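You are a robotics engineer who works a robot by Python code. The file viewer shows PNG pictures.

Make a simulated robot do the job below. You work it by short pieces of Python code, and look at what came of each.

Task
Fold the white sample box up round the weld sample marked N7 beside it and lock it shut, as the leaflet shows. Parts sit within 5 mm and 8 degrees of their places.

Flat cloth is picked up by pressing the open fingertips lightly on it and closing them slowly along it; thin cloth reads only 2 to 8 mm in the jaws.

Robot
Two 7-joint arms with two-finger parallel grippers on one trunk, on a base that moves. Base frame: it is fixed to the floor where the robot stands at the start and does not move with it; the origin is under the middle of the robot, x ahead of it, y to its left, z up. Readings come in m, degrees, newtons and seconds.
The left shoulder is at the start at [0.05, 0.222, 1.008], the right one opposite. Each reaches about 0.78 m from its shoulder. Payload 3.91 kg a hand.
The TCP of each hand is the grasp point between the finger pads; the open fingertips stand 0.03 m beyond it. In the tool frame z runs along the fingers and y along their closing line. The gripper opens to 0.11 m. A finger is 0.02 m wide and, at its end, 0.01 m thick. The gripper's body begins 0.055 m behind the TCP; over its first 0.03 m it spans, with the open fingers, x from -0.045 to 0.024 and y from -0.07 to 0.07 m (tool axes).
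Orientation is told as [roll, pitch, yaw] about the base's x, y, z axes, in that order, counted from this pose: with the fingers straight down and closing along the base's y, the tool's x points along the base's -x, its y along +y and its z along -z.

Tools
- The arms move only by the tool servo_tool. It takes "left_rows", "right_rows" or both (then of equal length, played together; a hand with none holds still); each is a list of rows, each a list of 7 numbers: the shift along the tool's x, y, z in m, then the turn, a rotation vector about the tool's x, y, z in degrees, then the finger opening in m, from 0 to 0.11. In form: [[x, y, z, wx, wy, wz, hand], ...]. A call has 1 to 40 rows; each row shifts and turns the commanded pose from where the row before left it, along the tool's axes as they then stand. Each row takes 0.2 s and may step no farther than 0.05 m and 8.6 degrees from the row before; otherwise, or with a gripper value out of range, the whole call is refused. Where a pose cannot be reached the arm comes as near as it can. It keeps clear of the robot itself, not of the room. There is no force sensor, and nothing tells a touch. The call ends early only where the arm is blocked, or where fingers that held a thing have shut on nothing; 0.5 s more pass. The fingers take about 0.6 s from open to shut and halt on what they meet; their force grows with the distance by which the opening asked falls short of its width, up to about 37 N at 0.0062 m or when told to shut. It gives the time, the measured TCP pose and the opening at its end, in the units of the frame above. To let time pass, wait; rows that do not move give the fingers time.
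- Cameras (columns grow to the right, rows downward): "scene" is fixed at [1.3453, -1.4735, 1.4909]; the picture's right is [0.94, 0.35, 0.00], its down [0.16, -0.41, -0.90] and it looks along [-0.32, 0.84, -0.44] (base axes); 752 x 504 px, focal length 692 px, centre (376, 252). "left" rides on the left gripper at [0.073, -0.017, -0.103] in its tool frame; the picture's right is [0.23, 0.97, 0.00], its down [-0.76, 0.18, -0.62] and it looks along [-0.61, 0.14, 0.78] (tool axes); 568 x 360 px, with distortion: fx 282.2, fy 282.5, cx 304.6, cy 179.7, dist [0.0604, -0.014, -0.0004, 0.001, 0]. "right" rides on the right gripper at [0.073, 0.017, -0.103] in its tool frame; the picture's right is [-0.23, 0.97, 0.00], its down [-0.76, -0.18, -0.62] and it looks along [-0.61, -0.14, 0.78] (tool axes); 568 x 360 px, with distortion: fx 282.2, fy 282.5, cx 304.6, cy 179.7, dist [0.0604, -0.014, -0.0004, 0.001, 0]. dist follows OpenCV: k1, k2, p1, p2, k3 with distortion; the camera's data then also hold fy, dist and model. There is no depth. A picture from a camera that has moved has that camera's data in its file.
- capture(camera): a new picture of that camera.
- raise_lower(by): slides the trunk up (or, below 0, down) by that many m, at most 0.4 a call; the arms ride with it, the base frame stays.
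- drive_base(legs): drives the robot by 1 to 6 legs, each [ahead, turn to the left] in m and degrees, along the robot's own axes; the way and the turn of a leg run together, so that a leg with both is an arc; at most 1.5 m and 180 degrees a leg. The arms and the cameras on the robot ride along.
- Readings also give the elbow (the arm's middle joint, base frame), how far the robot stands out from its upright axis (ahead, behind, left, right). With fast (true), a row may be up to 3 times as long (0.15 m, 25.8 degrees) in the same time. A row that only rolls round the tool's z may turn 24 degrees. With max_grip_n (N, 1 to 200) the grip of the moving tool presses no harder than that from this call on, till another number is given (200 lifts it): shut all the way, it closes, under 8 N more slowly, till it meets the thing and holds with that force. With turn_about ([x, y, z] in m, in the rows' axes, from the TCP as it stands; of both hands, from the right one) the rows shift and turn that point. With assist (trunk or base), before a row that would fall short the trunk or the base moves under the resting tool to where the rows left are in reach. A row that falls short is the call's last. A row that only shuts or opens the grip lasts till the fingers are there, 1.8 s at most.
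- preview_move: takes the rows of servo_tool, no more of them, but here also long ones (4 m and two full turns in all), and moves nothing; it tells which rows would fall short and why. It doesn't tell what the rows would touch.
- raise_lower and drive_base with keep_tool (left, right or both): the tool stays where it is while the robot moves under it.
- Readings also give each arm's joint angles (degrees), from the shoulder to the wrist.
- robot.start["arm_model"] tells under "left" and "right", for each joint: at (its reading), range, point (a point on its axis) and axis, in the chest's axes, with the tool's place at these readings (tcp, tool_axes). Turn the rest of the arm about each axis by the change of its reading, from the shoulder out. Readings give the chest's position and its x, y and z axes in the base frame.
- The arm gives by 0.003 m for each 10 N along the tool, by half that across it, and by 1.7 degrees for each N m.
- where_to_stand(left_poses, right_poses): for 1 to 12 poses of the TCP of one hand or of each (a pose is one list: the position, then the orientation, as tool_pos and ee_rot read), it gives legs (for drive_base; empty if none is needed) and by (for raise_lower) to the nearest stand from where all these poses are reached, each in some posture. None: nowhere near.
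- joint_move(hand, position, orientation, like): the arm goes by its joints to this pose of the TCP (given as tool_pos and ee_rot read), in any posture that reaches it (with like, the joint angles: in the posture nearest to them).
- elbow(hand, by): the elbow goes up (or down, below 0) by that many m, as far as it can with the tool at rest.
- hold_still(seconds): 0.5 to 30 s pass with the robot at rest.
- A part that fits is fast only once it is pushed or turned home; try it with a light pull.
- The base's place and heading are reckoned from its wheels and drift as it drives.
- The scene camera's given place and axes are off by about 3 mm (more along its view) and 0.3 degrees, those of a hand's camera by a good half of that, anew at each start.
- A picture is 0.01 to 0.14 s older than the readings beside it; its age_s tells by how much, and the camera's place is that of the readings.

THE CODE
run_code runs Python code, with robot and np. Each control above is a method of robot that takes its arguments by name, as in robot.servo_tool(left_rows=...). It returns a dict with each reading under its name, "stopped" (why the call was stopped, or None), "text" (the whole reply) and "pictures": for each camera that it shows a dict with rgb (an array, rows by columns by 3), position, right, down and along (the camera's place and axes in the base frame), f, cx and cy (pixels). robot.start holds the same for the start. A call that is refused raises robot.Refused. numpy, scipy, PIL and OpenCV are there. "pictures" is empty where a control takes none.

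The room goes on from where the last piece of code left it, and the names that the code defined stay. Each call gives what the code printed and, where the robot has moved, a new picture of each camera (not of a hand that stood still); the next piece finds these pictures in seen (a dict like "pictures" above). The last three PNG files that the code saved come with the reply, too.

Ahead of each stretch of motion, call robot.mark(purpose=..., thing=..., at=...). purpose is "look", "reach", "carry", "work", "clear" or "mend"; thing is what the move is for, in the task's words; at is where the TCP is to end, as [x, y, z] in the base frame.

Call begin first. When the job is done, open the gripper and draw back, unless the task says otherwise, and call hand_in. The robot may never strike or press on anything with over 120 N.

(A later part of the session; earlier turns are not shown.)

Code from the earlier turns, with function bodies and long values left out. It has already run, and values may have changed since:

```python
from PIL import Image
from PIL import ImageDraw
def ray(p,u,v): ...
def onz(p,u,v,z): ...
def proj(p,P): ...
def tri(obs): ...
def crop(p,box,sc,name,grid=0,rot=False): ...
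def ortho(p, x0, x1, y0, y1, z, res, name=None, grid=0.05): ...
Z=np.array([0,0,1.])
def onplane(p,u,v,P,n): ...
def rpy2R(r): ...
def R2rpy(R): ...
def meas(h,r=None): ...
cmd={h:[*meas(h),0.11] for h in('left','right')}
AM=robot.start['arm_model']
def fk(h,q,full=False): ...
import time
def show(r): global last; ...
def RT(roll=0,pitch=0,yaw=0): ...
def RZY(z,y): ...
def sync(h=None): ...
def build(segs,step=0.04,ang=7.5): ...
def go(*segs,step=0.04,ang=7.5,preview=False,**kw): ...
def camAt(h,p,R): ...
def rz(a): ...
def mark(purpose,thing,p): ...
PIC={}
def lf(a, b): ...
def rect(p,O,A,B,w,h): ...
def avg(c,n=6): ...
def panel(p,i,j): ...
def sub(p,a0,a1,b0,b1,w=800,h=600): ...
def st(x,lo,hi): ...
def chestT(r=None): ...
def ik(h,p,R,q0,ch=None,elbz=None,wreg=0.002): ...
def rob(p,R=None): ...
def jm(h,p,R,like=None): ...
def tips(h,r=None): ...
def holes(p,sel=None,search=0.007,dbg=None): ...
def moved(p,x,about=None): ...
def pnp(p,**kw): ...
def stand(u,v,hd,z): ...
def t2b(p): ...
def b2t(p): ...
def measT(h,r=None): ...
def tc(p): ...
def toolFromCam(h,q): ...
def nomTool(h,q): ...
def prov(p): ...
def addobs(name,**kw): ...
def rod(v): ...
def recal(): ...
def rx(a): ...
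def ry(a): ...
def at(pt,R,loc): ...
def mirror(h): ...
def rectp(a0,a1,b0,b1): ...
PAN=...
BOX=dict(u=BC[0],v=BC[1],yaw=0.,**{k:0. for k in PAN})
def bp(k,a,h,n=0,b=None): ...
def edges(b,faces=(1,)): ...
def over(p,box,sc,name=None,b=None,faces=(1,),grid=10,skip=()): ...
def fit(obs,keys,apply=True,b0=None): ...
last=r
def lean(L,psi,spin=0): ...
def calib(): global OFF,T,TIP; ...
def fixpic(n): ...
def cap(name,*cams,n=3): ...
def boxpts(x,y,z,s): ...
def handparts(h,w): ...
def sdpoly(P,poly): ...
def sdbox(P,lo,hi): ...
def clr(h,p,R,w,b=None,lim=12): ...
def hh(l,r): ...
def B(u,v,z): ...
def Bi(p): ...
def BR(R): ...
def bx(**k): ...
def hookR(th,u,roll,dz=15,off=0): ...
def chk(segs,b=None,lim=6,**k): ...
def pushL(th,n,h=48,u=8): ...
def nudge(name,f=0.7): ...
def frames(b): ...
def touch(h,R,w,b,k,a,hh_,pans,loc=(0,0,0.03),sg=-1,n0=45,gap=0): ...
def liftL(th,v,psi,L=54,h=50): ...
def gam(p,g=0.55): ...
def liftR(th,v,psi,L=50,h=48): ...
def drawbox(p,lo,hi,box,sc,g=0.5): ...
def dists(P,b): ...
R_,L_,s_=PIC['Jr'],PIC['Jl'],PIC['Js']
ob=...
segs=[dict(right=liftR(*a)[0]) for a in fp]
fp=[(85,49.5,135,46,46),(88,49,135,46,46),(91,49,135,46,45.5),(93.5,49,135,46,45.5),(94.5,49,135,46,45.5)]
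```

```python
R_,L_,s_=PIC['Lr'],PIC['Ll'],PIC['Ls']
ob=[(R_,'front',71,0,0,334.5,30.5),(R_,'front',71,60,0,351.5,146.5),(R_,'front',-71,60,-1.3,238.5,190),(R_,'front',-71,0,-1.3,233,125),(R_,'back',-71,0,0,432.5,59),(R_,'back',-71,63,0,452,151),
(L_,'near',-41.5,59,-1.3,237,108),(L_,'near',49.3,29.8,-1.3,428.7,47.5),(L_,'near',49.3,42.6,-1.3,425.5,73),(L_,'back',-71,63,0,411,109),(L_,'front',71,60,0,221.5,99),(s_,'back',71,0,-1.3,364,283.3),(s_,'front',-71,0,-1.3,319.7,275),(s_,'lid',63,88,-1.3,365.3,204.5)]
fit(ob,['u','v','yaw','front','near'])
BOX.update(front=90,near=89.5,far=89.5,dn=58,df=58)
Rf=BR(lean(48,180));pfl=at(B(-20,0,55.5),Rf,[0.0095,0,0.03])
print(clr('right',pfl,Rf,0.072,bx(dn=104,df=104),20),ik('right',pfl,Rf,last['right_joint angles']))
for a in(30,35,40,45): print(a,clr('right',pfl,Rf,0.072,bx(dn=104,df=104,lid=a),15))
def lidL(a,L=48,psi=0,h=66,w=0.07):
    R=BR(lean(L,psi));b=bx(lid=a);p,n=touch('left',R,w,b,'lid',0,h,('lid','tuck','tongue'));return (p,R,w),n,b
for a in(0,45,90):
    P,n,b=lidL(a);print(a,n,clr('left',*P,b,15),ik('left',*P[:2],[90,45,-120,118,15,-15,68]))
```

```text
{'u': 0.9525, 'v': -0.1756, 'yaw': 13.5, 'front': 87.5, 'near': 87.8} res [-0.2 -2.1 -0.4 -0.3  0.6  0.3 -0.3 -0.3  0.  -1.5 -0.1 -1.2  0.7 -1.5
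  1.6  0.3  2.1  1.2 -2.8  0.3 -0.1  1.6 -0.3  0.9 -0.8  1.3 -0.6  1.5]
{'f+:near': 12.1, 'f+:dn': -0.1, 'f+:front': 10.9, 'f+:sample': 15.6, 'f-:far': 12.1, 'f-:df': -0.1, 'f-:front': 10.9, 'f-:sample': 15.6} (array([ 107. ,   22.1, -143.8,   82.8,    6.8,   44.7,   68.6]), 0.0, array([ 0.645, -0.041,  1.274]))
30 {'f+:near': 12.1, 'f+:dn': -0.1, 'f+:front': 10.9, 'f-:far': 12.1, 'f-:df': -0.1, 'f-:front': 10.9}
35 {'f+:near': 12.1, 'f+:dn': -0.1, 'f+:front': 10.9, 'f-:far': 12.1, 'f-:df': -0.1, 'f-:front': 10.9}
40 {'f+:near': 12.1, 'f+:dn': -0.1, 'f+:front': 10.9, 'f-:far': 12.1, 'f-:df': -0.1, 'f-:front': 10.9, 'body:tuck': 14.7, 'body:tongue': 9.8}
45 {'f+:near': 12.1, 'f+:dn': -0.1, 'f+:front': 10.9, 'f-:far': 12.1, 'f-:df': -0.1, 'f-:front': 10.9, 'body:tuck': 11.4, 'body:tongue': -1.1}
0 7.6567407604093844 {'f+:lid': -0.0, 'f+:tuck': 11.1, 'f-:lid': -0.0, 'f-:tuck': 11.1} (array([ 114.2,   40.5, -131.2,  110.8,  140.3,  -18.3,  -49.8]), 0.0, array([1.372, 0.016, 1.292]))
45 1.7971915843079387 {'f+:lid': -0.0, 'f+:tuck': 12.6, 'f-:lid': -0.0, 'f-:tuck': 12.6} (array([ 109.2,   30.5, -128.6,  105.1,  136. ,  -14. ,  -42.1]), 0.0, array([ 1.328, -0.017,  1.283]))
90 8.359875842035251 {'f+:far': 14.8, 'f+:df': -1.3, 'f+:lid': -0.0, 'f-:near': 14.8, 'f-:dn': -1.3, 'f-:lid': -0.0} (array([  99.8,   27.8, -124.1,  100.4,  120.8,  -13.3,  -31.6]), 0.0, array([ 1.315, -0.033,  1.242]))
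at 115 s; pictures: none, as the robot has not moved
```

```python
def sim(path,mu,ratio,off,a0=0.,p0=0.,Y=34.,ds=0.012,log=None):
    """path: (K,3) or (K,N,3): out,down of the fingertip's upper corner (mm from the tuck hinge) and lean; returns angles"""
    N=len(mu);path=np.array(path,float)
    if path.ndim==2: path=np.repeat(path[:,None],N,1)
    Yr=np.radians(Y)*np.ones(N);k2=55/Yr;k1=k2*ratio
    a=np.radians(a0)*np.ones(N);f=np.radians(p0)*np.ones(N);A0=a.copy();F0=f.copy();b=a+f;va=np.zeros(N);vb=np.zeros(N)
    kc=12.;S=np.zeros((6,N));out=[];hitwall=np.zeros(N)
    for k in range(len(path)-1):
        n=int(max(np.abs(path[k+1]-path[k])[:,:2].max(),2)/ds);dP=(path[k+1]-path[k])/n;vf=dP[:,0]+1j*dP[:,1]
        for i in range(n):
            P=path[k]+dP*i;C=P[:,0]+off[:,0]+1j*(P[:,1]+off[:,1]);L=np.radians(P[:,2])
            ne=-np.sin(L)+1j*np.cos(L);nu=-np.cos(L)-1j*np.sin(L)   # end face, upper side face normals
            ea=np.exp(1j*a);eb=np.exp(1j*b);K=31.5*ea;E=K+15.6*eb
            Qa=np.zeros(N);Qb=np.zeros(N)
            for j in range(6):
                if j<2:
                    X=E if j==0 else K;d=X-C;x=(d*ne.conj()).real;y=(d*nu.conj()).real
                    cx=np.minimum(x,0);cy=np.clip(y,-19,0);g=(x-cx)*ne+(y-cy)*nu;dist=np.abs(g)
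                    ins=dist<1e-9;nn=np.where(ins,np.where(x>y,ne,nu),g/np.maximum(dist,1e-9));dist=np.where(ins,np.maximum(x,y),dist)
                    pen=1.3-dist;la=31.5;lb=15.6 if j==0 else 0
                else:
                    Cc=C if j%2==0 else C-19*nu
                    O,e,ln=(K,eb,15.6) if j<4 else (0,ea,31.5)
                    d=(Cc-O)*e.conj();s=d.real;pen=np.where((s>0)&(s<ln),1.3-np.abs(d.imag),-1);nn=-np.sign(d.imag)*1j*e
                    la,lb=(31.5,s) if j<4 else (s,0)
                if not (pen>0).any(): S[j]=0;continue
                Fn=kc*np.maximum(pen,0);t=1j*nn;v=1j*ea*la*va+1j*eb*lb*vb-vf
                S[j]=np.clip(S[j]-kc*(v*t.conj()).real,-mu*Fn,mu*Fn);F=Fn*nn+S[j]*t
                Qa+=la*(F*(1j*ea).conj()).real;Qb+=lb*(F*(1j*eb).conj()).real
            f=b-a;A0=np.clip(A0,a-Yr,a+Yr);F0=np.clip(F0,f-Yr,f+Yr);M2=k2*(f-F0);M1=k1*(a-A0)
            va=0.85*va+(Qa-M1+M2)/(31.5**2*kc*2.5);vb=0.85*vb+(Qb-M2)/(15.6**2*kc*2.5);a=a+va;b=b+vb
        out.append(np.degrees([a,b-a,A0,F0]))
    return np.array(out)
import itertools
ENS=list(itertools.product([0.3,0.55,1.0],[1.3,2.0,2.9]));mu=np.array([e[0] for e in ENS]);ra=np.array([e[1] for e in ENS])
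t0=time.time()
pth=[(41,-9,45),(33,8,45),(27,20,45),(24,27,45),(18,24,45),(13,18,45),(40,18,45)]
o=sim(pth,mu,ra,np.zeros((9,2)),ds=0.02)
print(time.time()-t0)
for k in range(len(o)): print(pth[k+1],'a',o[k,0].round().astype(int),'f',o[k,1].round().astype(int))
```

```text
0.47557926177978516
(33, 8, 45) a [21 20 18 21 19 17 21 18 16] f [10 15 19 10 15 21 12 18 24]
(27, 20, 45) a [38 38 38 38 38 38 38 38 38] f [7 8 9 7 8 9 7 8 8]
(24, 27, 45) a [49 49 48 50 49 48 50 49 49] f [ 5  8 12  5  8 11  5  7 10]
(18, 24, 45) a [55 55 55 55 55 55 55 55 55] f [0 0 0 0 0 0 0 0 0]
(13, 18, 45) a [57 56 56 57 56 56 57 56 56] f [0 0 0 0 0 0 0 0 0]
(40, 18, 45) a [27 26 26 27 26 26 27 26 26] f [2 3 4 2 3 4 2 3 4]
at 115 s; pictures: none, as the robot has not moved
```

```python
rng=np.random.default_rng(0)
def cem(m,sd,a0=0.,iters=14,pop=120,ens=None,tmax=100):
    ens=ens or list(itertools.product([0.35,1.0],[1.5,2.9],[(1.3,1.3),(-1.3,-1.3),(1.3,-1.3),(-1.3,1.3)]));E=len(ens)
    mu=np.tile([e[0] for e in ens],pop);ra=np.tile([e[1] for e in ens],pop);off=np.tile(np.array([e[2] for e in ens]),(pop,1))
    m=np.array(m,float);sd=np.array(sd,float)*np.ones_like(m);t0=time.time()
    for it in range(iters):
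        X=m[:,None]+sd[:,None]*rng.standard_normal((len(m),pop,3));X[:,0]=m
        X[...,2]=np.clip(X[...,2],8,53);X[...,0]=np.maximum(X[...,0],5);X[...,1]=np.minimum(X[...,1],55-19*np.sin(np.radians(X[...,2])))
        X[0,:,1]=np.minimum(X[0,:,1],-4-19*np.sin(np.radians(X[0,:,2]))) if a0==0 else X[0,:,1]
        o=sim(np.repeat(X,E,1),mu,ra,off,a0=a0,ds=0.03)[-1];F0=o[3].reshape(pop,E);A0=o[2].reshape(pop,E)
        c=np.abs(F0-97)+0.3*np.maximum(A0-45,0)+0.3*np.maximum(-A0,0);cost=c.mean(1)+0.5*c.max(1)+0.02*np.abs(np.diff(X[...,2],axis=0)).sum(0)
        el=np.argsort(cost)[:pop//7];m=X[:,el].mean(1);sd=0.5*sd+0.5*X[:,el].std(1)+0.1
        print(it,cost[el[0]].round(1),cost[0].round(1),F0[el[0]].round().astype(int))
        if time.time()-t0>tmax: break
    return m,sd,X[:,el[0]]
m,sd,best=cem([(44,-14,25),(38,8,25),(30,22,30),(22,24,42),(16,18,50),(11,12,50)],[4,5,9],iters=25,tmax=150)
print(m.round(1),best.round(1))
```

```text
0 86.1 141.6 [103   0   0 106  84 122 119 118 109   0   0 119 104 123 113 116]
1 74.9 121.8 [ 64   0  77  91  40  87  80  78  94   0 102 105  85 111  93  95]
2 26.6 105.5 [ 97 117 109 107 109 117 113 114 100 121 113 115  92 118 109 115]
3 16.6 21.9 [ 97 110 105 105  92 110  99 103  97 111 105 107  94 112 102 107]
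4 13.4 17.6 [ 90 103  99  99  84 103  93  98  90 107  99 100  88 107  97 100]
5 10.4 14.5 [ 88  98  93  94  88  99  92  96  88 101  93  97  88 101  92  97]
6 10.5 17.7 [ 91 101  96  96  86  98  94  95  91 105  98  99  89 105  97  99]
7 10.4 15.2 [ 88 104  93  97  88  99  93  95  88 103  93  97  88 102  93  96]
8 9.5 13.7 [ 92 102  97  98  92 102  97  98  93 106  99 100  92 106  98 101]
9 7.4 14.6 [ 92 104  96  99  92 102  96  99  92 101  97  97  93 103  97  99]
10 8.4 15.5 [ 90 105  94  98  90 101  95  97  90 100  94  95  91 101  96  97]
11 7.0 12.6 [ 91 103  95  98  91 101  95  98  91  99  95  96  91 102  96  98]
12 8.1 9.8 [ 92 105  98  99  92 102  96  99  92 100  95  96  92 102  96  99]
13 8.9 10.4 [ 91 106  97  99  91 101  95  98  91 101  95  95  91 102  96  98]
14 6.3 10.4 [ 94 101  98  97  93 103  97  99  92  97  96  94  93 101  98  98]
15 6.4 8.5 [ 92  98  95  96  93 103  97 100  91  95  94  93  93  99  96  98]
16 6.1 7.2 [ 93  98  96  96  93 103  97  99  92  96  95  93  93  99  97  98]
17 6.2 6.4 [ 93  99  96  98  93 103  96 100  92  94  94  94  93 100  97  99]
18 6.2 6.5 [ 93 102  98  98  93 102  96  99  92  98  96  95  93 102  97  99]
19 5.9 6.6 [ 92 100  98  97  92 102  96  99  92  96  95  95  92 101  96  99]
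20 6.2 6.4 [ 92  99  96  97  92 102  96  99  92  95  95  94  93 100  96  98]
21 6.2 6.2 [ 92 101  97  98  92 102  96  99  91  98  95  96  92 102  96  99]
22 5.9 5.9 [ 92 102  97  98  93 102  96  99  92  98  96  96  93 102  97  99]
23 5.9 5.9 [ 92 101  97  98  92 102  96  99  92  97  95  96  93 102  97  99]
24 6.2 6.2 [ 94 101  97  98  93 103  97 100  92  97  95  95  93 102  97  99]
[[ 46.8 -19.9  18.4]
 [ 38.8   4.2  16.4]
 [ 34.3  37.8  17.8]
 [ 15.6  25.   24.9]
 [ 19.3  25.   42.3]
 [ 22.6  22.5  40.5]] [[ 45.3 -15.   19.9]
 [ 41.6   9.7  21.9]
 [ 32.8  38.3  16.2]
 [ 15.1  24.2  27. ]
 [ 18.   25.   42.6]
 [ 22.8  23.7  40.7]]
at 115 s; pictures: none, as the robot has not moved
```

```python
def dense(p,n=3):
    p=np.array(p,float);return np.vstack([p[i]+np.outer(np.arange(n)/n,p[i+1]-p[i]) for i in range(len(p)-1)]+[p[-1:]])
def draw(path,cases,name,a0=0.):
    P=dense(path);mu=np.array([c[0] for c in cases]);ra=np.array([c[1] for c in cases]);o=sim(P,mu,ra,np.zeros((len(mu),2)),a0=a0,ds=0.02)
    W=125;im=Image.new('RGB',(W*len(o),150*len(cases)),'white');d=ImageDraw.Draw(im)
    for j in range(len(cases)):
        for k in range(len(o)):
            X=lambda z:(k*W+8+z.real*1.7,j*150+35+z.imag*1.7)
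            a,f=np.radians(o[k,:2,j]);K=31.5*np.exp(1j*a);E=K+16.5*np.exp(1j*(a+f));C=P[k+1,0]+1j*P[k+1,1];L=np.radians(P[k+1,2]);ne=-np.sin(L)+1j*np.cos(L);nu=-np.cos(L)-1j*np.sin(L)
            d.polygon([X(C),X(C-19*nu),X(C-19*nu-25*ne),X(C-25*ne)],fill=(170,170,170));d.line([X(0j),X(K),X(E)],fill='red',width=3);d.line([X(0j),X(63j),X(60+63j)],fill='black');d.text((k*W+5,j*150),'%d %d'%tuple(o[k,:2,j]),fill='black')
    im.save(name)
def cemL(m,sd,L,**k):
    m=np.array(m,float);m[:,2]=L;ens=list(itertools.product([0.3,1.1],[1.3,3.0],[(1.5,1.5),(-1.5,-1.5),(1.5,-1.5),(-1.5,1.5)]));E=len(ens);pop=100
    mu=np.tile([e[0] for e in ens],pop);ra=np.tile([e[1] for e in ens],pop);off=np.tile(np.array([e[2] for e in ens]),(pop,1));sd=np.array(sd,float)*np.ones_like(m)
    for it in range(12):
        X=m[:,None]+sd[:,None]*rng.standard_normal((len(m),pop,3));X[:,0]=m;X[...,2]=np.array(L).reshape(-1,1)
        X[...,1]=np.minimum(X[...,1],55-19*np.sin(np.radians(X[...,2])));X[0,:,1]=-4-19*np.sin(np.radians(X[0,:,2]))
        o=sim(np.repeat(X,E,1),mu,ra,off,ds=0.03)[-1];F0=o[3].reshape(pop,E)
        c=np.abs(F0-95);cost=c.mean(1)+0.5*c.max(1);el=np.argsort(cost)[:14];m=X[:,el].mean(1);sd=0.5*sd+0.5*X[:,el].std(1)+0.1
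    print(L,cost[el[0]].round(1),F0[el[0]].round().astype(int),o[2].reshape(pop,E)[el[0]].round().astype(int),X[:,el[0]].round(1).tolist());return X[:,el[0]]
b40=cemL([(44,-14,0),(38,10,0),(29,38,0),(20,29,0),(13,21,0)],[3,4,0],40)
b30=cemL([(44,-14,0),(39,10,0),(31,38,0),(20,29,0),(13,22,0)],[3,4,0],30)
draw(b40,[(0.3,1.3),(0.3,3),(1,1.3),(1,3)],'d40.png');draw(best[:5],[(0.3,1.3),(0.3,3),(1,1.3),(1,3)],'d.png')
```

```text
40 67.1 [ 90   0  96  97  10 102  96  97  90   0  93  93  89  97  96  97] [19 33 21 24 11 19 13 17 20 33 21 25 14 21 16 20] [[36.3, -16.2, 40.0], [35.2, 5.0, 40.0], [23.0, 42.7, 40.0], [18.5, 22.5, 40.0], [12.4, 24.2, 40.0]]
30 6.5 [ 91  96  95  96  91 103  96  99  91  93  94  95  91 100  96  98] [17 20 16 21 10 15 10 16 17 21 17 21 13 16 12 17] [[44.6, -13.5, 30.0], [24.6, 18.7, 30.0], [26.9, 43.3, 30.0], [13.8, 25.8, 30.0], [12.7, 30.2, 30.0]]
at 115 s; pictures: d40.png, d.png
```

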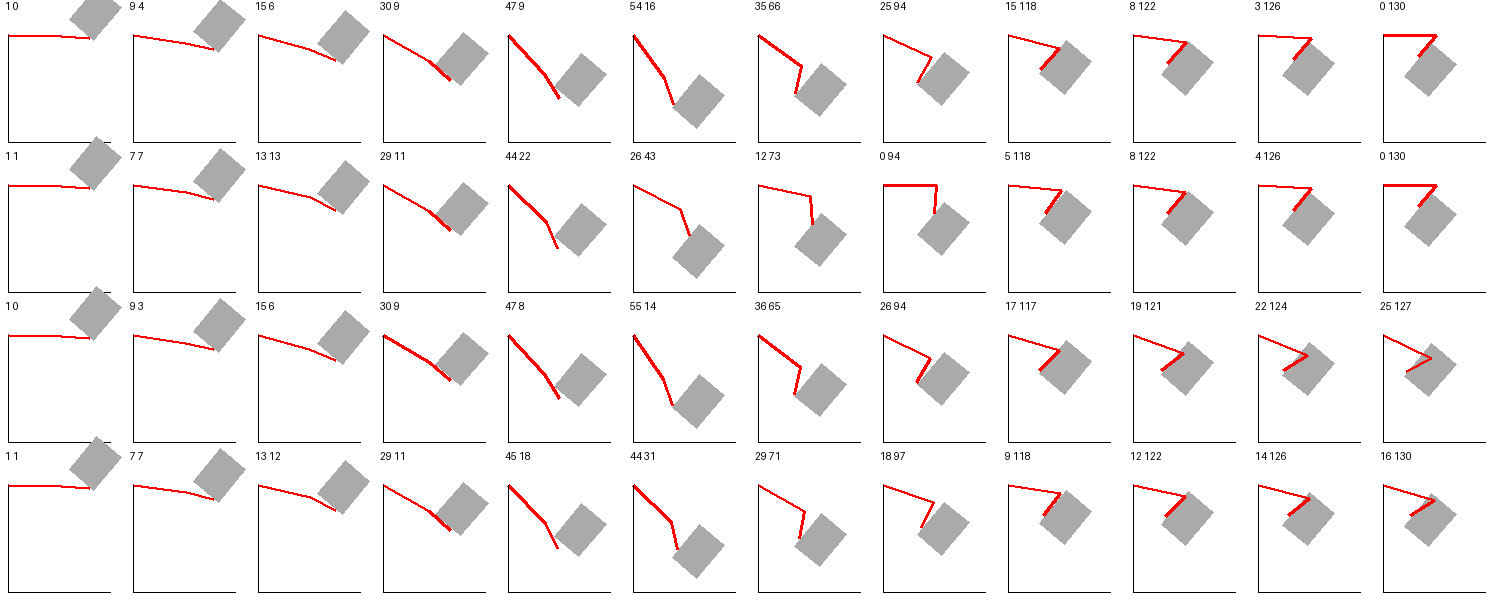

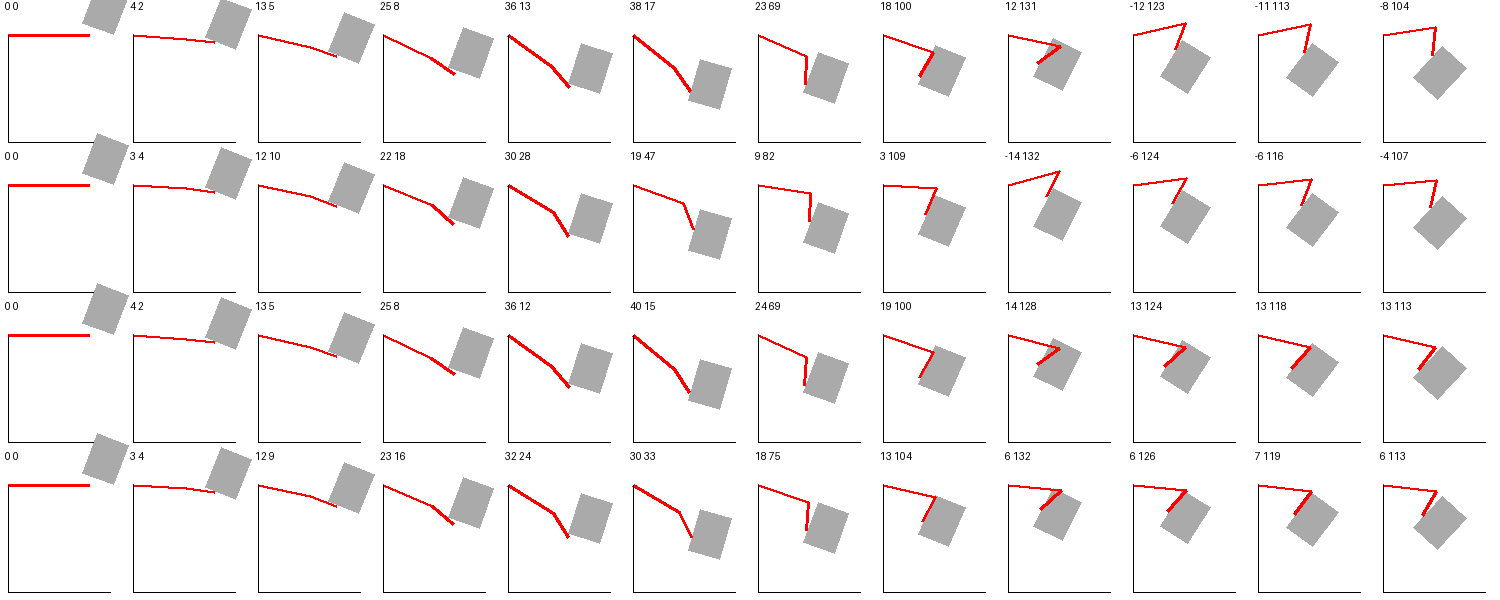

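```python
cap('M','left','right','scene')
over(PIC['Ms'],(270,110,490,320),4,'/tmp/a.png',grid=20)
over(gam(PIC['Ml'],0.8),(0,0,568,360),2,'/tmp/b.png',grid=40)
over(gam(PIC['Mr'],0.8),(0,0,568,360),2,'/tmp/c.png',grid=40)
```

```text
at 115 s; pictures: a.png, b.png, c.png
```

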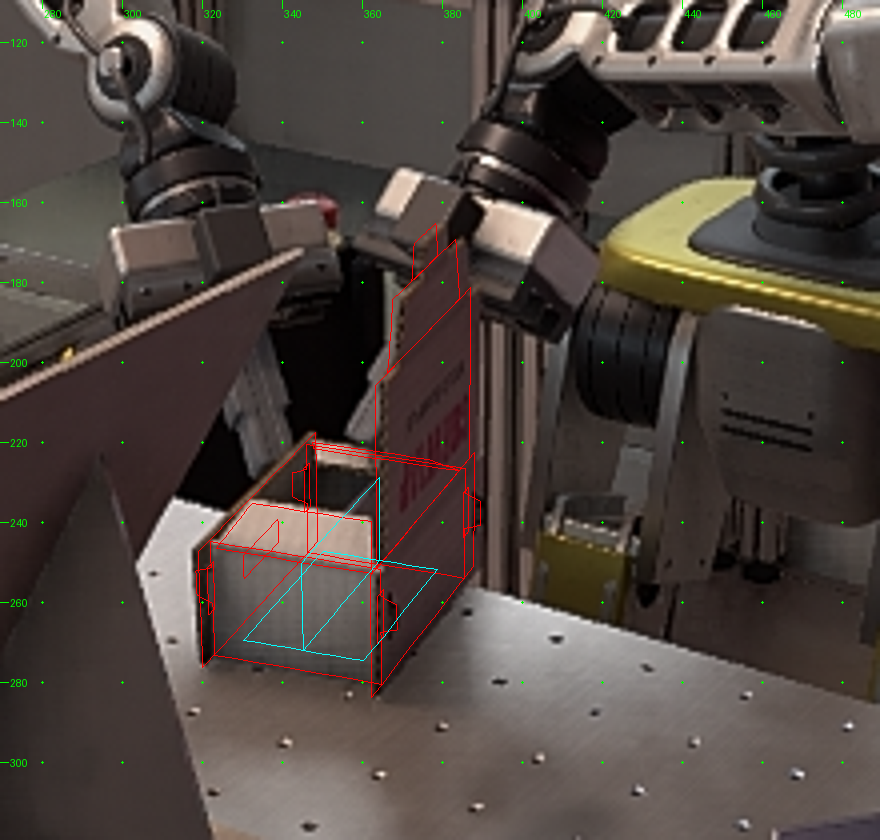

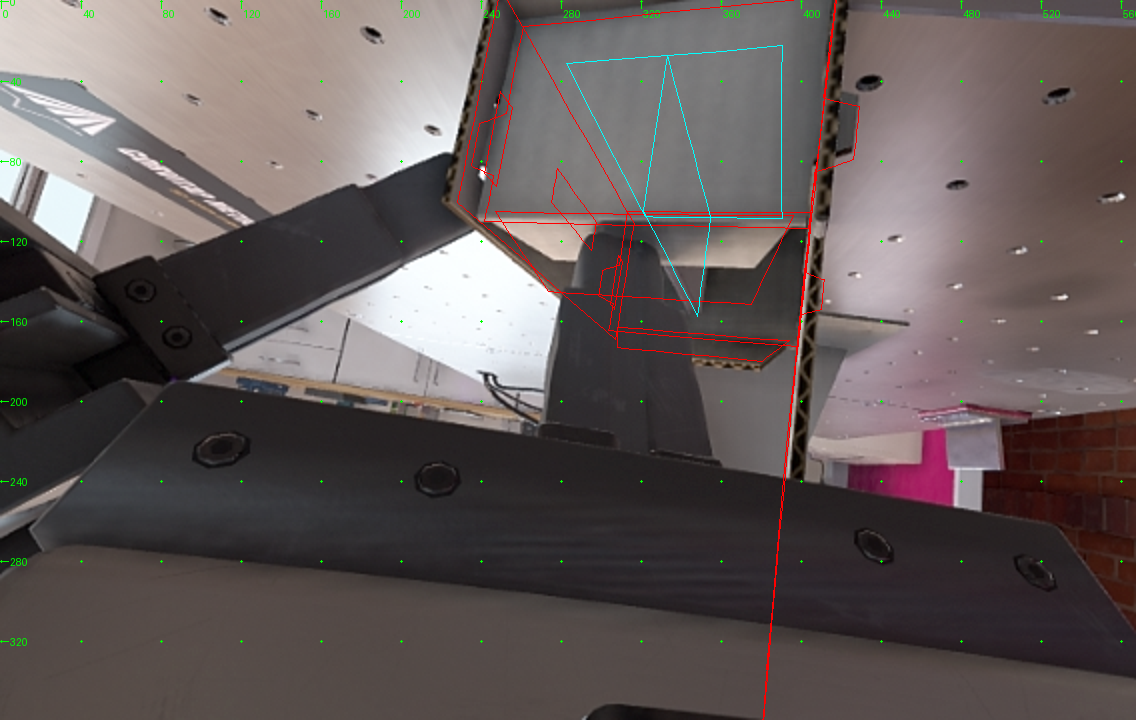

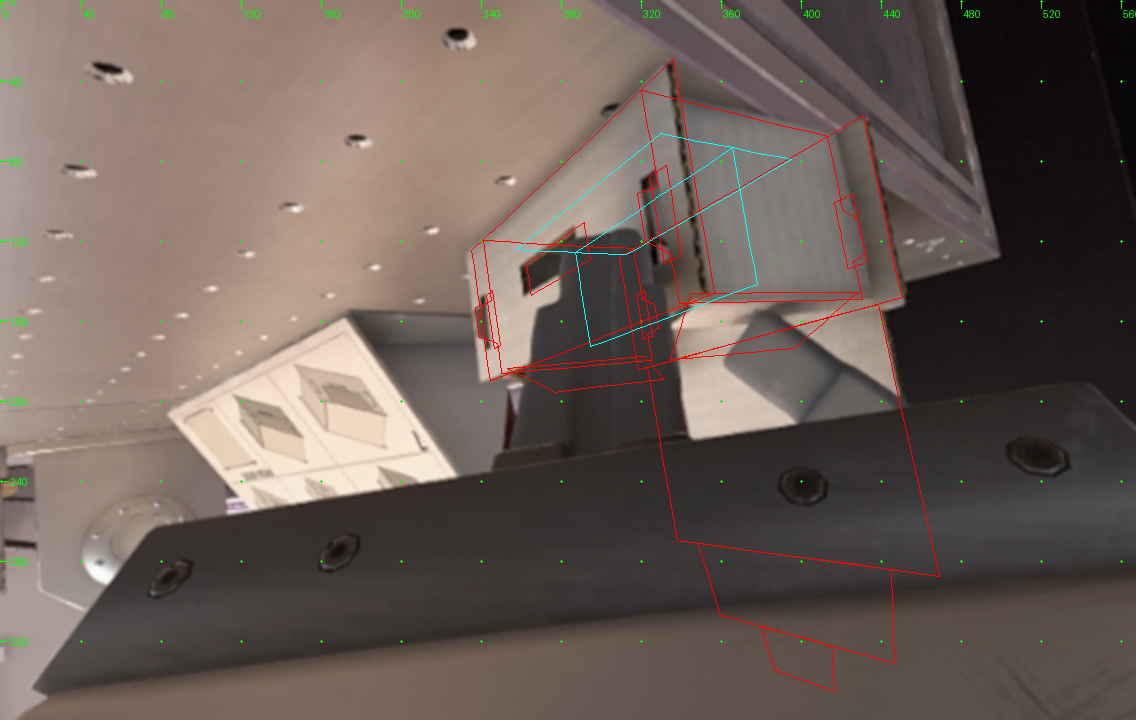

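```python
bu=rz(BOX['yaw'])@np.array([1,0,0.]);bv=rz(BOX['yaw'])@np.array([0,1,0.])
p=cmd['right'][0]-0.012*bu+0.003*Z
mark('clear','sample box front wall',p)
go(dict(right=(p,None,None),step=0.006))
cap('N','left','right','scene')
over(PIC['Ns'],(290,140,470,310),5,'/tmp/a.png',grid=20)
over(gam(PIC['Nl'],0.8),(160,0,460,220),4,'/tmp/b.png',grid=20)
over(gam(PIC['Nr'],0.8),(200,0,480,230),4,'/tmp/c.png',grid=20)
```

```text
t 115.8 stopped None
left T [ 0.9397 -0.1114  0.9689] rpy [0.2, -42.5, -115.4] w 0.0 q [85.5, 13.0, -106.7, 119.8, 34.6, -84.2, 102.6] elb [ 1.238  -0.0544  1.1799]
right T [ 0.8599 -0.1309  0.9514] rpy [0.1, -46.2, -44.9] w 0.0001 q [97.4, 54.6, -126.3, 122.6, 46.8, -19.2, 37.4] elb [0.5126 0.0432 1.2194]
chest [0.9665 0.2839 1.2073] [1.0303, 0.0681, -101.6]
right err mm [-0.2 -1.2  1. ] deg [-0.1 -0.2 -0.2]
at 116 s; pictures: scene, right, a.png, b.png, c.png
```

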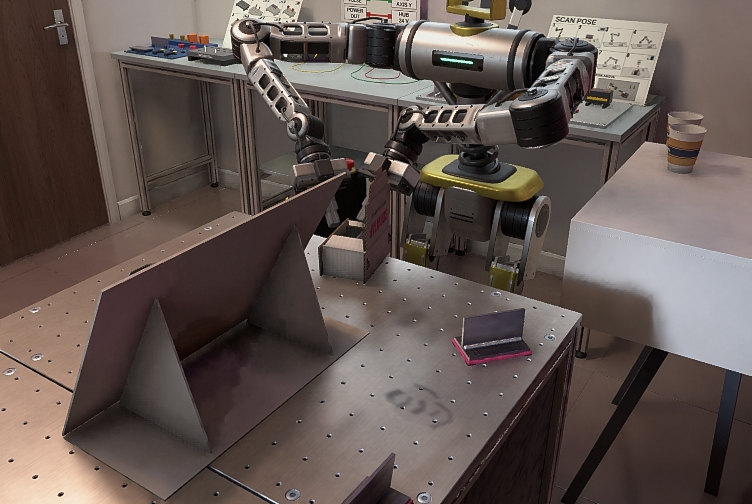

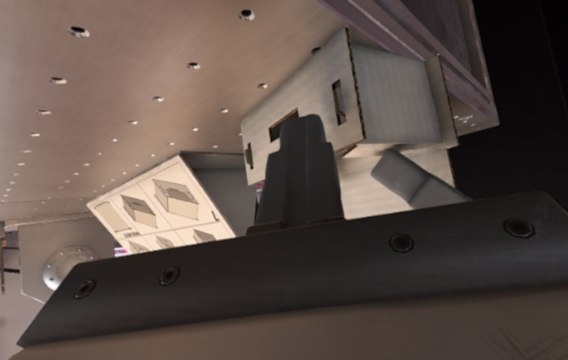

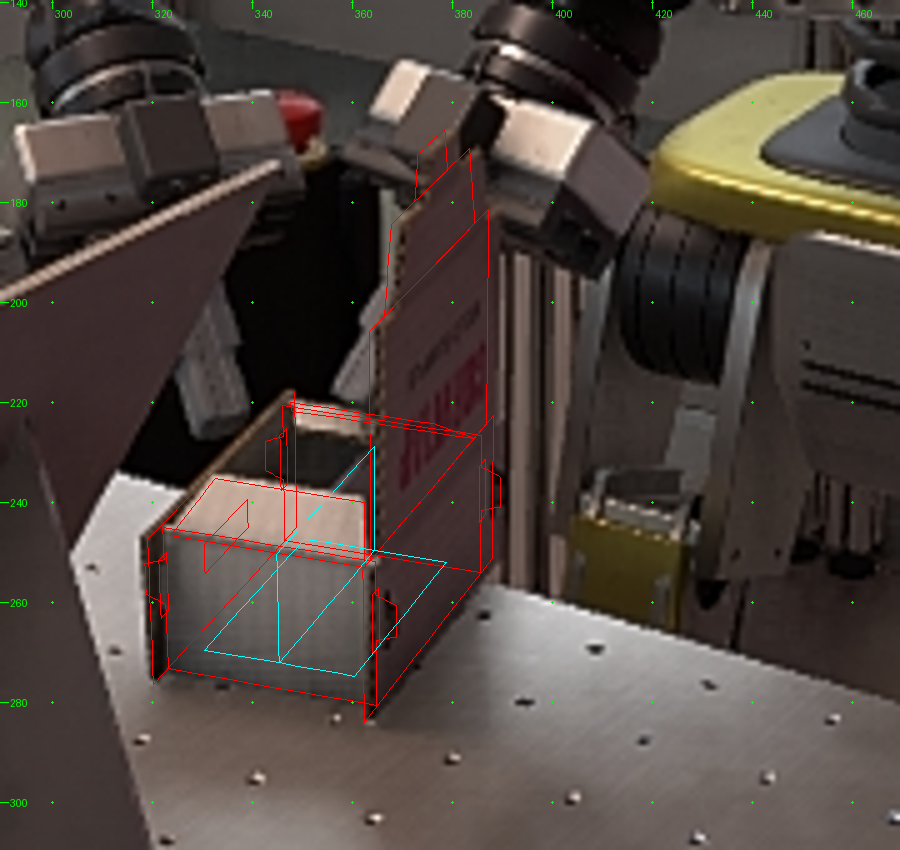

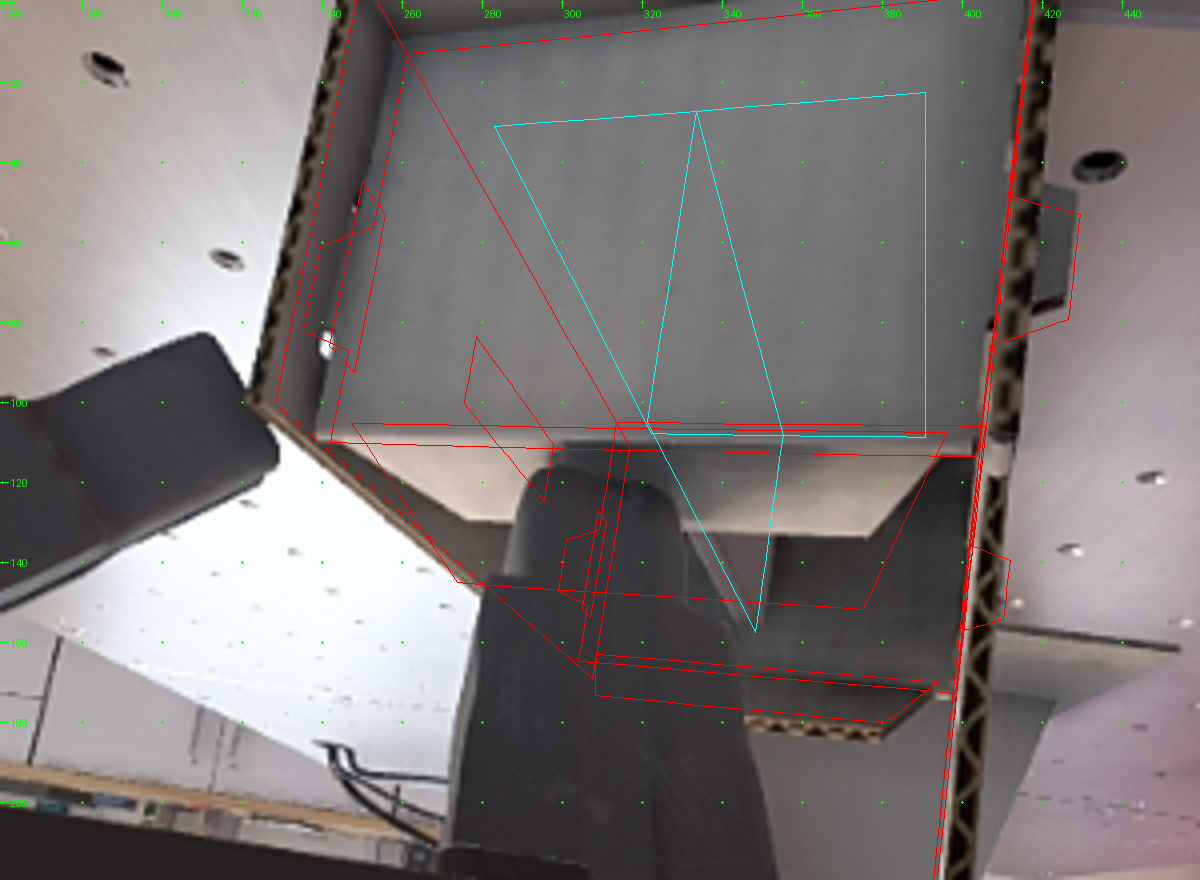

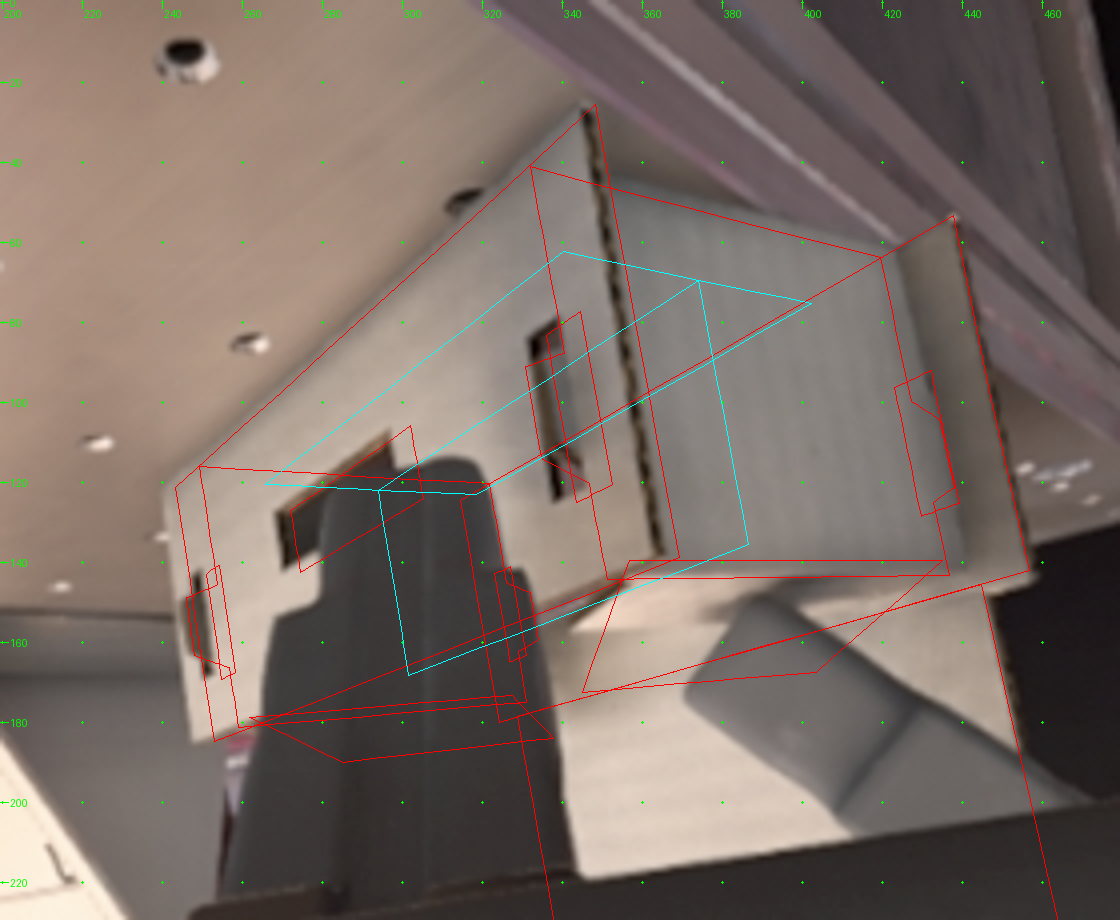

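```python
print(PAN)
print(AM['left']['range'],AM['right']['range'])
ql=last['left_joint angles'];qr=last['right_joint angles']
for L in (30,35,40,48):
  for psi in (0,15):
    q=ql;o=[]
    for a in (0,40,90):
        (p,R,w),n,b=lidL(a,L=L,psi=psi,h=70,w=0.07)
        q,e,el=ik('left',p,R,q,elbz=1.18);print('L',L,psi,a,Bi(p),q,e,el,clr('left',p,R,w,b,8))
for L in (35,42,48):
    Rf=BR(lean(L,180));pfl=at(B(-20,0,55.5),Rf,[0.0095,0,0.03])
    for ez in (1.22,1.12):
        print('R',L,ik('right',pfl,Rf,qr,elbz=ez))
    for a in (0,30,35,40,45): print('   ',a,clr('right',pfl,Rf,0.072,bx(lid=a,dn=104,df=104),8))
```

```text
{'near': ('base', 90, 58.9, [[(41.5, 0), (41.5, 27), (49.3, 29.8), (49.3, 42.6), (41.5, 45.6), (41.5, 59), (-41.5, 59), (-41.5, 45.6), (-49.3, 42.6), (-49.3, 29.8), (-41.5, 27), (-41.5, 0)]]), 'far': ('base', -90, 58.9, [[(41.5, 0), (41.5, 27), (49.3, 29.8), (49.3, 42.6), (41.5, 45.6), (41.5, 59), (-41.5, 59), (-41.5, 45.6), (-49.3, 42.6), (-49.3, 29.8), (-41.5, 27), (-41.5, 0)]]), 'dn': ('near', None, 58.0, [[(38, 0), (29.4, 26.6), (-29.4, 26.6), (-38, 0)]]), 'df': ('far', None, 58.0, [[(38, 0), (29.4, 26.6), (-29.4, 26.6), (-38, 0)]]), 'front': ('base', 180, 43.0, [[(-71, 0), (71, 0), (71, 60.0), (-71, 60.0)], [(-21.2, 22.5), (21.2, 22.5), (21.2, 34.8), (-21.2, 34.8)], [(55.2, 23.3), (62.2, 23.3), (62.2, 47.3), (55.2, 47.3)], [(-62.2, 23.3), (-55.2, 23.3), (-55.2, 47.3), (-62.2, 47.3)]]), 'back': ('base', 0, 43.0, [[(-71, 0), (71, 0), (71, 62.0), (-71, 62.0)], [(55.2, 23.3), (62.2, 23.3), (62.2, 47.3), (55.2, 47.3)], [(-62.2, 23.3), (-55.2, 23.3), (-55.2, 47.3), (-62.2, 47.3)]]), 'lid': ('back', None, 62.0, [[(-63, 0), (63, 0), (63, 88.0), (-63, 88.0)]]), 'tuck': ('lid', None, 88.0, [[(47.5, 0), (41, 31.5), (-41, 31.5), (-47.5, 0)]]), 'tongue': ('tuck',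 None, 31.5, [[(17, 0), (14, 16.5), (-14, 16.5), (-17, 0)]])}
[[-66.0, 170.0], [-23.0, 147.0], [-147.0, 147.0], [2.0, 144.0], [-164.0, 164.0], [-115.0, 115.0], [-172.0, 172.0]] [[-66.0, 170.0], [-23.0, 147.0], [-147.0, 147.0], [2.0, 144.0], [-164.0, 164.0], [-115.0, 115.0], [-172.0, 172.0]]
L 30 0 0 [ 67.5  -0.  158.3] [ 82.9  39.6 -82.1 106.8  91.4 -65.4 -11.3] 0.0 [ 1.365 -0.004  1.18 ] {'f+:lid': 0.0, 'f+:tuck': 6.6, 'f-:lid': 0.0, 'f-:tuck': 6.6}
L 30 0 40 [ 16.9  -0.  144.7] [ 83.8  30.3 -85.7 100.3  89.  -62.4  -8.1] 0.0 [ 1.324 -0.029  1.18 ] {'f+:lid': 0.0, 'f-:lid': 0.0}
L 30 0 90 [-11.1   0.   94.4] [ 84.8  24.4 -96.2  94.6  88.4 -52.4  -7.6] 0.0 [ 1.296 -0.042  1.18 ] {'f+:df': -1.3, 'f+:lid': -0.0, 'f-:dn': -1.3, 'f-:lid': -0.0}
L 30 15 0 [ 77.6   3.9 158.3] [ 82.6  42.1 -82.3 114.   81.  -65.2  10.4] 0.0 [1.375 0.004 1.18 ] {'f-:lid': 0.0, 'f-:tuck': 5.8}
L 30 15 40 [ 22.6   3.9 149.9] [ 83.7  31.5 -85.1 107.   78.1 -64.   14.7] 0.0 [ 1.329 -0.026  1.18 ] {'f-:lid': -0.0, 'f-:tuck': 2.3}
L 30 15 90 [-11.6   3.9  94.4] [ 84.9  24.4 -96.7 100.3  74.7 -53.4  18.2] 0.0 [ 1.296 -0.042  1.18 ] {'f+:df': -1.2, 'f+:lid': 0.0, 'f-:dn': -1.2, 'f-:lid': 0.0, 'f-:tuck': 7.7}
L 35 0 0 [ 69.3  -0.  156.9] [ 82.7  42.7 -83.9 108.4  93.1 -58.6 -13.6] 0.0 [1.378 0.006 1.18 ] {'f+:lid': 0.0, 'f+:tuck': 7.2, 'f-:lid': 0.0, 'f-:tuck': 7.2}
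L 35 0 40 [ 18.5   0.  142.8] [ 83.8  33.2 -87.8 102.3  90.3 -55.4  -9.7] 0.0 [ 1.337 -0.022  1.18 ] {'f+:lid': -0.0, 'f-:lid': -0.0}
L 35 0 90 [-8.8  0.  93.7] [ 84.9  27.2 -98.1  96.7  89.5 -45.6  -9.1] 0.0 [ 1.309 -0.036  1.18 ] {'f+:df': -1.3, 'f+:lid': -0.0, 'f-:dn': -1.3, 'f-:lid': -0.0}
L 35 15 0 [ 79.3   4.5 156.9] [ 82.5  45.4 -84.2 116.4  79.6 -58.3  10.3] 0.0 [1.388 0.015 1.18 ] {'f-:lid': 0.0, 'f-:tuck': 6.5}
L 35 15 40 [ 24.1   4.5 148. ] [ 83.7  34.6 -87.2 109.8  75.9 -57.1  15.7] 0.0 [ 1.343 -0.018  1.18 ] {'f-:lid': -0.0, 'f-:tuck': 2.0}
L 35 15 90 [-9.4  4.5 93.7] [ 84.9  27.2 -98.8 103.2  71.2 -46.9  20.5] 0.0 [ 1.309 -0.036  1.18 ] {'f+:df': -1.3, 'f+:lid': 0.0, 'f-:dn': -1.2, 'f-:lid': 0.0}
L 40 0 0 [ 70.9  -0.  155.3] [ 82.6  45.5 -86.  109.6  95.3 -51.8 -16.7] 0.0 [1.389 0.016 1.18 ] {'f+:lid': 0.0, 'f+:tuck': 7.7, 'f-:lid': 0.0, 'f-:tuck': 7.7}
L 40 0 40 [ 20.    0.  140.7] [ 83.8  35.9 -90.1 103.9  91.9 -48.2 -11.9] 0.0 [ 1.349 -0.015  1.18 ] {'f+:lid': -0.0, 'f-:lid': -0.0}
L 40 0 90 [-6.8  0.  92.7] [  84.9   29.6 -100.3   98.3   91.1  -38.5  -11.3] 0.0 [ 1.321 -0.031  1.18 ] {'f+:df': -1.3, 'f+:lid': -0.0, 'f-:dn': -1.3, 'f-:lid': -0.0}
L 40 15 0 [ 80.8   5.  155.3] [ 82.3  48.4 -86.4 118.4  78.  -51.   10.2] 0.0 [1.4   0.026 1.18 ] {'f-:lid': -0.0, 'f-:tuck': 6.9}
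L 40 15 40 [ 25.5   5.  145.9] [ 83.7  37.4 -89.7 112.3  73.2 -49.9  17.1] 0.0 [ 1.356 -0.01   1.18 ] {'f-:lid': -0.0, 'f-:tuck': 1.8}
L 40 15 90 [-7.4  5.  92.7] [  85.    29.6 -101.1  105.6   66.8  -40.2   23.6] 0.0 [ 1.321 -0.031  1.18 ] {'f+:df': -1.1, 'f+:lid': -0.0, 'f-:dn': -1.2, 'f-:lid': -0.0}
L 48 0 0 [ 73.    0.  152.4] [ 82.5  49.4 -90.1 110.9 100.7 -40.8 -23.6] 0.0 [1.403 0.03  1.18 ] {'f+:lid': -0.0, 'f-:lid': -0.0}
L 48 0 40 [ 22.   -0.  136.9] [ 83.9  39.5 -94.5 105.5  96.1 -36.5 -17.4] 0.0 [ 1.365 -0.004  1.18 ] {'f+:lid': 0.0, 'f-:lid': 0.0}
L 48 0 90 [-3.8 -0.  90.8] [  85.1   32.7 -104.5   99.9   96.3  -26.9  -17.7] 0.0 [ 1.335 -0.023  1.18 ] {'f+:df': -1.3, 'f+:lid': -0.0, 'f-:dn': -1.3, 'f-:lid': -0.0}
L 48 15 0 [ 82.8   5.8 152.4] [ 82.1  52.7 -90.8 120.8  74.6 -38.9  10.4] 0.0 [1.415 0.043 1.18 ] {'f-:lid': 0.0, 'f-:tuck': 7.5}
L 48 15 40 [ 27.5   5.8 142.2] [ 83.7  41.3 -94.3 115.2  67.  -38.1  20.5] 0.0 [1.372 0.002 1.18 ] {'f-:lid': -0.0, 'f-:tuck': 1.7}
L 48 15 90 [-4.5  5.8 90.8] [  85.2   32.7 -105.6  108.3   56.1  -29.4   31.8] 0.0 [ 1.336 -0.023  1.18 ] {'f+:df': -1.2, 'f+:lid': -0.0, 'f-:dn': -1.2, 'f-:lid': -0.0}
R 35 (array([  94.6,   30.7, -113.4,   86.4,  130.1,  -50.2,  -67.3]), 0.0, array([ 0.611, -0.034,  1.221]))
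R 35 (array([ 69.5,  32.5, -76.2,  86.3, 101.2, -70.2, -56.3]), 0.0, array([ 0.603, -0.015,  1.121]))
    0 {'f+:dn': -0.1, 'f-:df': -0.1}
    30 {'f+:dn': -0.1, 'f-:df': -0.1}
    35 {'f+:dn': -0.1, 'f-:df': -0.1, 'body:tuck': -0.1, 'body:tongue': -0.1}
    40 {'f+:dn': -0.1, 'f-:df': -0.1, 'body:tuck': -0.1, 'body:tongue': 0.1}
    45 {'f+:dn': -0.1, 'f-:df': -0.1, 'body:tuck': -0.4, 'body:tongue': -1.3}
R 42 (array([  94.7,   31.8, -117.1,   84.7,  142.9,  -47.7,  -79.2]), 0.0, array([ 0.605, -0.031,  1.22 ]))
R 42 (array([ 69.1,  34.7, -78.1,  84.7, 109.9, -65.7, -63.4]), 0.0, array([ 0.593, -0.009,  1.121]))
    0 {'f+:dn': -0.1, 'f-:df': -0.1}
    30 {'f+:dn': -0.1, 'f-:df': -0.1}
    35 {'f+:dn': -0.1, 'f-:df': -0.1}
    40 {'f+:dn': -0.1, 'f-:df': -0.1, 'body:tuck': 6.0, 'body:tongue': 0.2}
    45 {'f+:dn': -0.1, 'f-:df': -0.1, 'body:tuck': 6.2, 'body:tongue': -0.8}
R 48 (array([  95.1,   32. , -121.4,   82.8,  -24.1,   47. ,   89.1]), 0.0, array([ 0.604, -0.03 ,  1.221]))
R 48 (array([ 69.1,  36.2, -80.5,  82.8, -61.5,  62.6, 109.4]), 0.0, array([ 0.587, -0.005,  1.121]))
    0 {'f+:dn': -0.1, 'f-:df': -0.1}
    30 {'f+:dn': -0.1, 'f-:df': -0.1}
    35 {'f+:dn': -0.1, 'f-:df': -0.1}
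    40 {'f+:dn': -0.1, 'f-:df': -0.1}
    45 {'f+:dn': -0.1, 'f-:df': -0.1, 'body:tongue': -1.1}
at 116 s; pictures: none, as the robot has not moved
```

```python
BOX['front']=89.3
Rf=BR(lean(48,180));pfl=at(B(-20,0,55.5),Rf,[0.0095,0,0.03])
(pl0,RL,wl),n,b=lidL(0,L=38,psi=0,h=70,w=0.07)
print(Bi(cmd['left'][0]),Bi(cmd['right'][0]),Bi(pfl),Bi(pl0))
segs=[dict(left=(B(1,84,104),None,None),right=(B(-82,60,92),BR(lean(44,142)),0.02),n=2),
      dict(left=(B(25,105,122),BR(lean(42,60)),None),right=(B(-84,42,112),BR(lean(42,156)),0.072),n=2),
      dict(left=(B(75,100,138),BR(lean(41,48)),None),right=(B(-72,18,118),BR(lean(44,171)),None),n=2),
      dict(left=(B(108,58,150),BR(lean(40,27)),0.03),right=(B(-54,3,116),BR(lean(47,179)),None),n=3),
      dict(left=(B(100,15,155),BR(lean(38,8)),0.07),right=(pfl+0.03*Z,Rf,None),n=3),
      dict(left=(pl0+0.008*bu,RL,0.07),right=(pfl+0.022*Z,Rf,None),n=2)]
chk(segs,bx(dn=60),10,step=0.01)
def iktrace(segs,h,ez=None,**k):
    rows,poses,used=build(segs,**k);q=last[h+'_joint angles']
    for p,R,w in poses[h]:
        q,e,el=ik(h,p,R,q,elbz=ez,wreg=0.02);print(h,Bi(p),q,e,el)
iktrace(segs,'right');iktrace(segs,'left')
go(*segs,preview=True)
```

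```text
[ 1.6 65.7 86.2] [-79.1  66.3  70.3] [-35.9   0.   82.6] [ 70.3   0.  156. ]
0 {'right': {'f+:near': 7.6, 'f+:front': 4.2}, 'left': {'f+:near': 4.1, 'f+:dn': 1.7, 'f-:near': 4.1, 'f-:dn': 3.3, 'body:lid': 6.8}} 22.2
1 {'right': {'f+:front': 9.0}, 'left': {'f+:dn': 9.9}} 24.4
24 {'right': {'f-:df': 9.3}, 'left': {}} 81.4
25 {'right': {'f+:dn': 7.4, 'f-:df': 6.6}, 'left': {}} 78.2
26 {'right': {'f+:dn': 4.7, 'f-:df': 4.0}, 'left': {'f+:lid': 8.0, 'f-:lid': 8.0}} 75.6
right [-80.6  63.1  81.2] [ 108.9   49.8 -137.6  121.5   56.9  -12.3   31.1] 0.0 [0.527 0.035 1.259]
right [-82.  60.  92.] [ 110.5   50.  -136.4  119.6   86.6  -13.3    0.2] 0.1 [0.527 0.037 1.265]
right [-83.  51. 102.] [ 102.8   53.1 -123.5  114.8  107.3  -24.7  -27.1] 0.0 [0.518 0.041 1.24 ]
right [-84.  42. 112.] [  99.3   52.3 -116.4  109.4  117.4  -33.8  -41.6] 0.0 [0.522 0.036 1.231]
right [-80.  34. 114.] [  96.2   50.5 -112.3  105.   122.8  -38.5  -50.5] 0.0 [0.528 0.028 1.222]
right [-76.  26. 116.] [  93.7   48.3 -108.9  100.3  127.1  -43.4  -58.2] 0.0 [0.537 0.019 1.215]
right [-72.  18. 118.] [  91.7   45.7 -106.1   95.4  130.5  -48.4  -65. ] 0.0 [0.547 0.009 1.209]
right [-66.   13.  117.3] [  90.1   43.8 -104.5   92.4  132.4  -50.7  -68.6] 0.0 [0.554 0.003 1.203]
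right [-60.    8.  116.7] [  88.7   41.7 -103.    89.3  134.1  -53.2  -72.1] 0.0 [ 0.563 -0.004  1.198]
right [-54.   3. 116.] [  87.3   39.6 -101.6   86.1  135.6  -55.7  -75.4] 0.0 [ 0.572 -0.01   1.193]
right [-48.    2.  114.9] [  86.9   38.8 -101.3   85.7  135.6  -55.5  -75.4] 0.0 [ 0.575 -0.013  1.191]
right [-42.    1.  113.8] [  86.4   37.9 -100.9   85.3  135.6  -55.3  -75.5] 0.0 [ 0.579 -0.015  1.189]
right [-35.9   0.  112.6] [  85.9   37.1 -100.6   84.9  135.6  -55.1  -75.5] 0.0 [ 0.583 -0.017  1.187]
right [-35.9   0.  108.6] [  85.5   36.9 -100.7   84.7  135.5  -54.9  -75.9] 0.0 [ 0.583 -0.017  1.185]
right [-35.9   0.  104.6] [  85.    36.8 -100.8   84.4  135.5  -54.7  -76.3] 0.0 [ 0.584 -0.018  1.183]
left [ 1.3 74.8 95.1] [  85.3   12.5 -105.4  121.1   35.7  -86.   102.7] 0.0 [ 1.236 -0.057  1.178]
left [  1.  84. 104.] [  85.5   11.7 -104.   122.6   36.7  -88.3  103.2] 0.0 [ 1.233 -0.058  1.179]
left [ 13.   94.5 113. ] [  86.6   13.6 -103.6  127.1   37.3  -89.3  103.3] 0.0 [ 1.242 -0.057  1.185]
left [ 25. 105. 122.] [  87.7   15.4 -103.2  131.3   38.   -90.2  103.4] 0.0 [ 1.251 -0.056  1.191]
left [ 41.7 103.3 127.3] [  88.6   21.  -103.2  135.2   37.8  -86.4   98.9] 0.0 [ 1.279 -0.049  1.196]
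left [ 58.3 101.7 132.7] [  90.2   26.8 -103.6  138.7   38.2  -81.8   94.2] 0.0 [ 1.308 -0.038  1.204]
left [ 75. 100. 138.] [  91.9   33.  -104.1  141.5   39.1  -76.6   88.8] 0.0 [ 1.337 -0.024  1.211]
left [ 86.  86. 142.] [  94.3   40.6 -105.2  140.9   42.3  -65.8   77.1] 0.0 [ 1.37  -0.001  1.22 ]
left [ 97.  72. 146.] [  97.1   47.1 -106.7  139.    48.3  -55.6   63.4] 0.0 [1.396 0.021 1.228]
left [108.  58. 150.] [ 100.    52.1 -108.5  135.8   58.   -46.9   47. ] 0.0 [1.414 0.041 1.235]
left [105.3  43.7 151.7] [ 101.5   52.2 -109.3  130.6   68.8  -42.1   31.6] 0.0 [1.414 0.042 1.24 ]
left [102.7  29.3 153.3] [ 101.3   51.6 -108.5  124.9   81.1  -40.3   14.5] 0.0 [1.412 0.04  1.24 ]
left [100.  15. 155.] [  99.5   50.5 -105.9  118.8   92.8  -41.8   -2.4] 0.0 [1.408 0.035 1.236]
left [ 89.1   7.5 155.5] [  98.    48.  -104.1  114.4   98.1  -42.9  -10.5] 0.0 [1.399 0.025 1.232]
left [ 78.3   0.  156. ] [  96.4   45.4 -102.1  109.9  103.   -44.7  -18.3] 0.0 [1.389 0.015 1.228]
15 every row is in reach
at 116 s; pictures: scene
```

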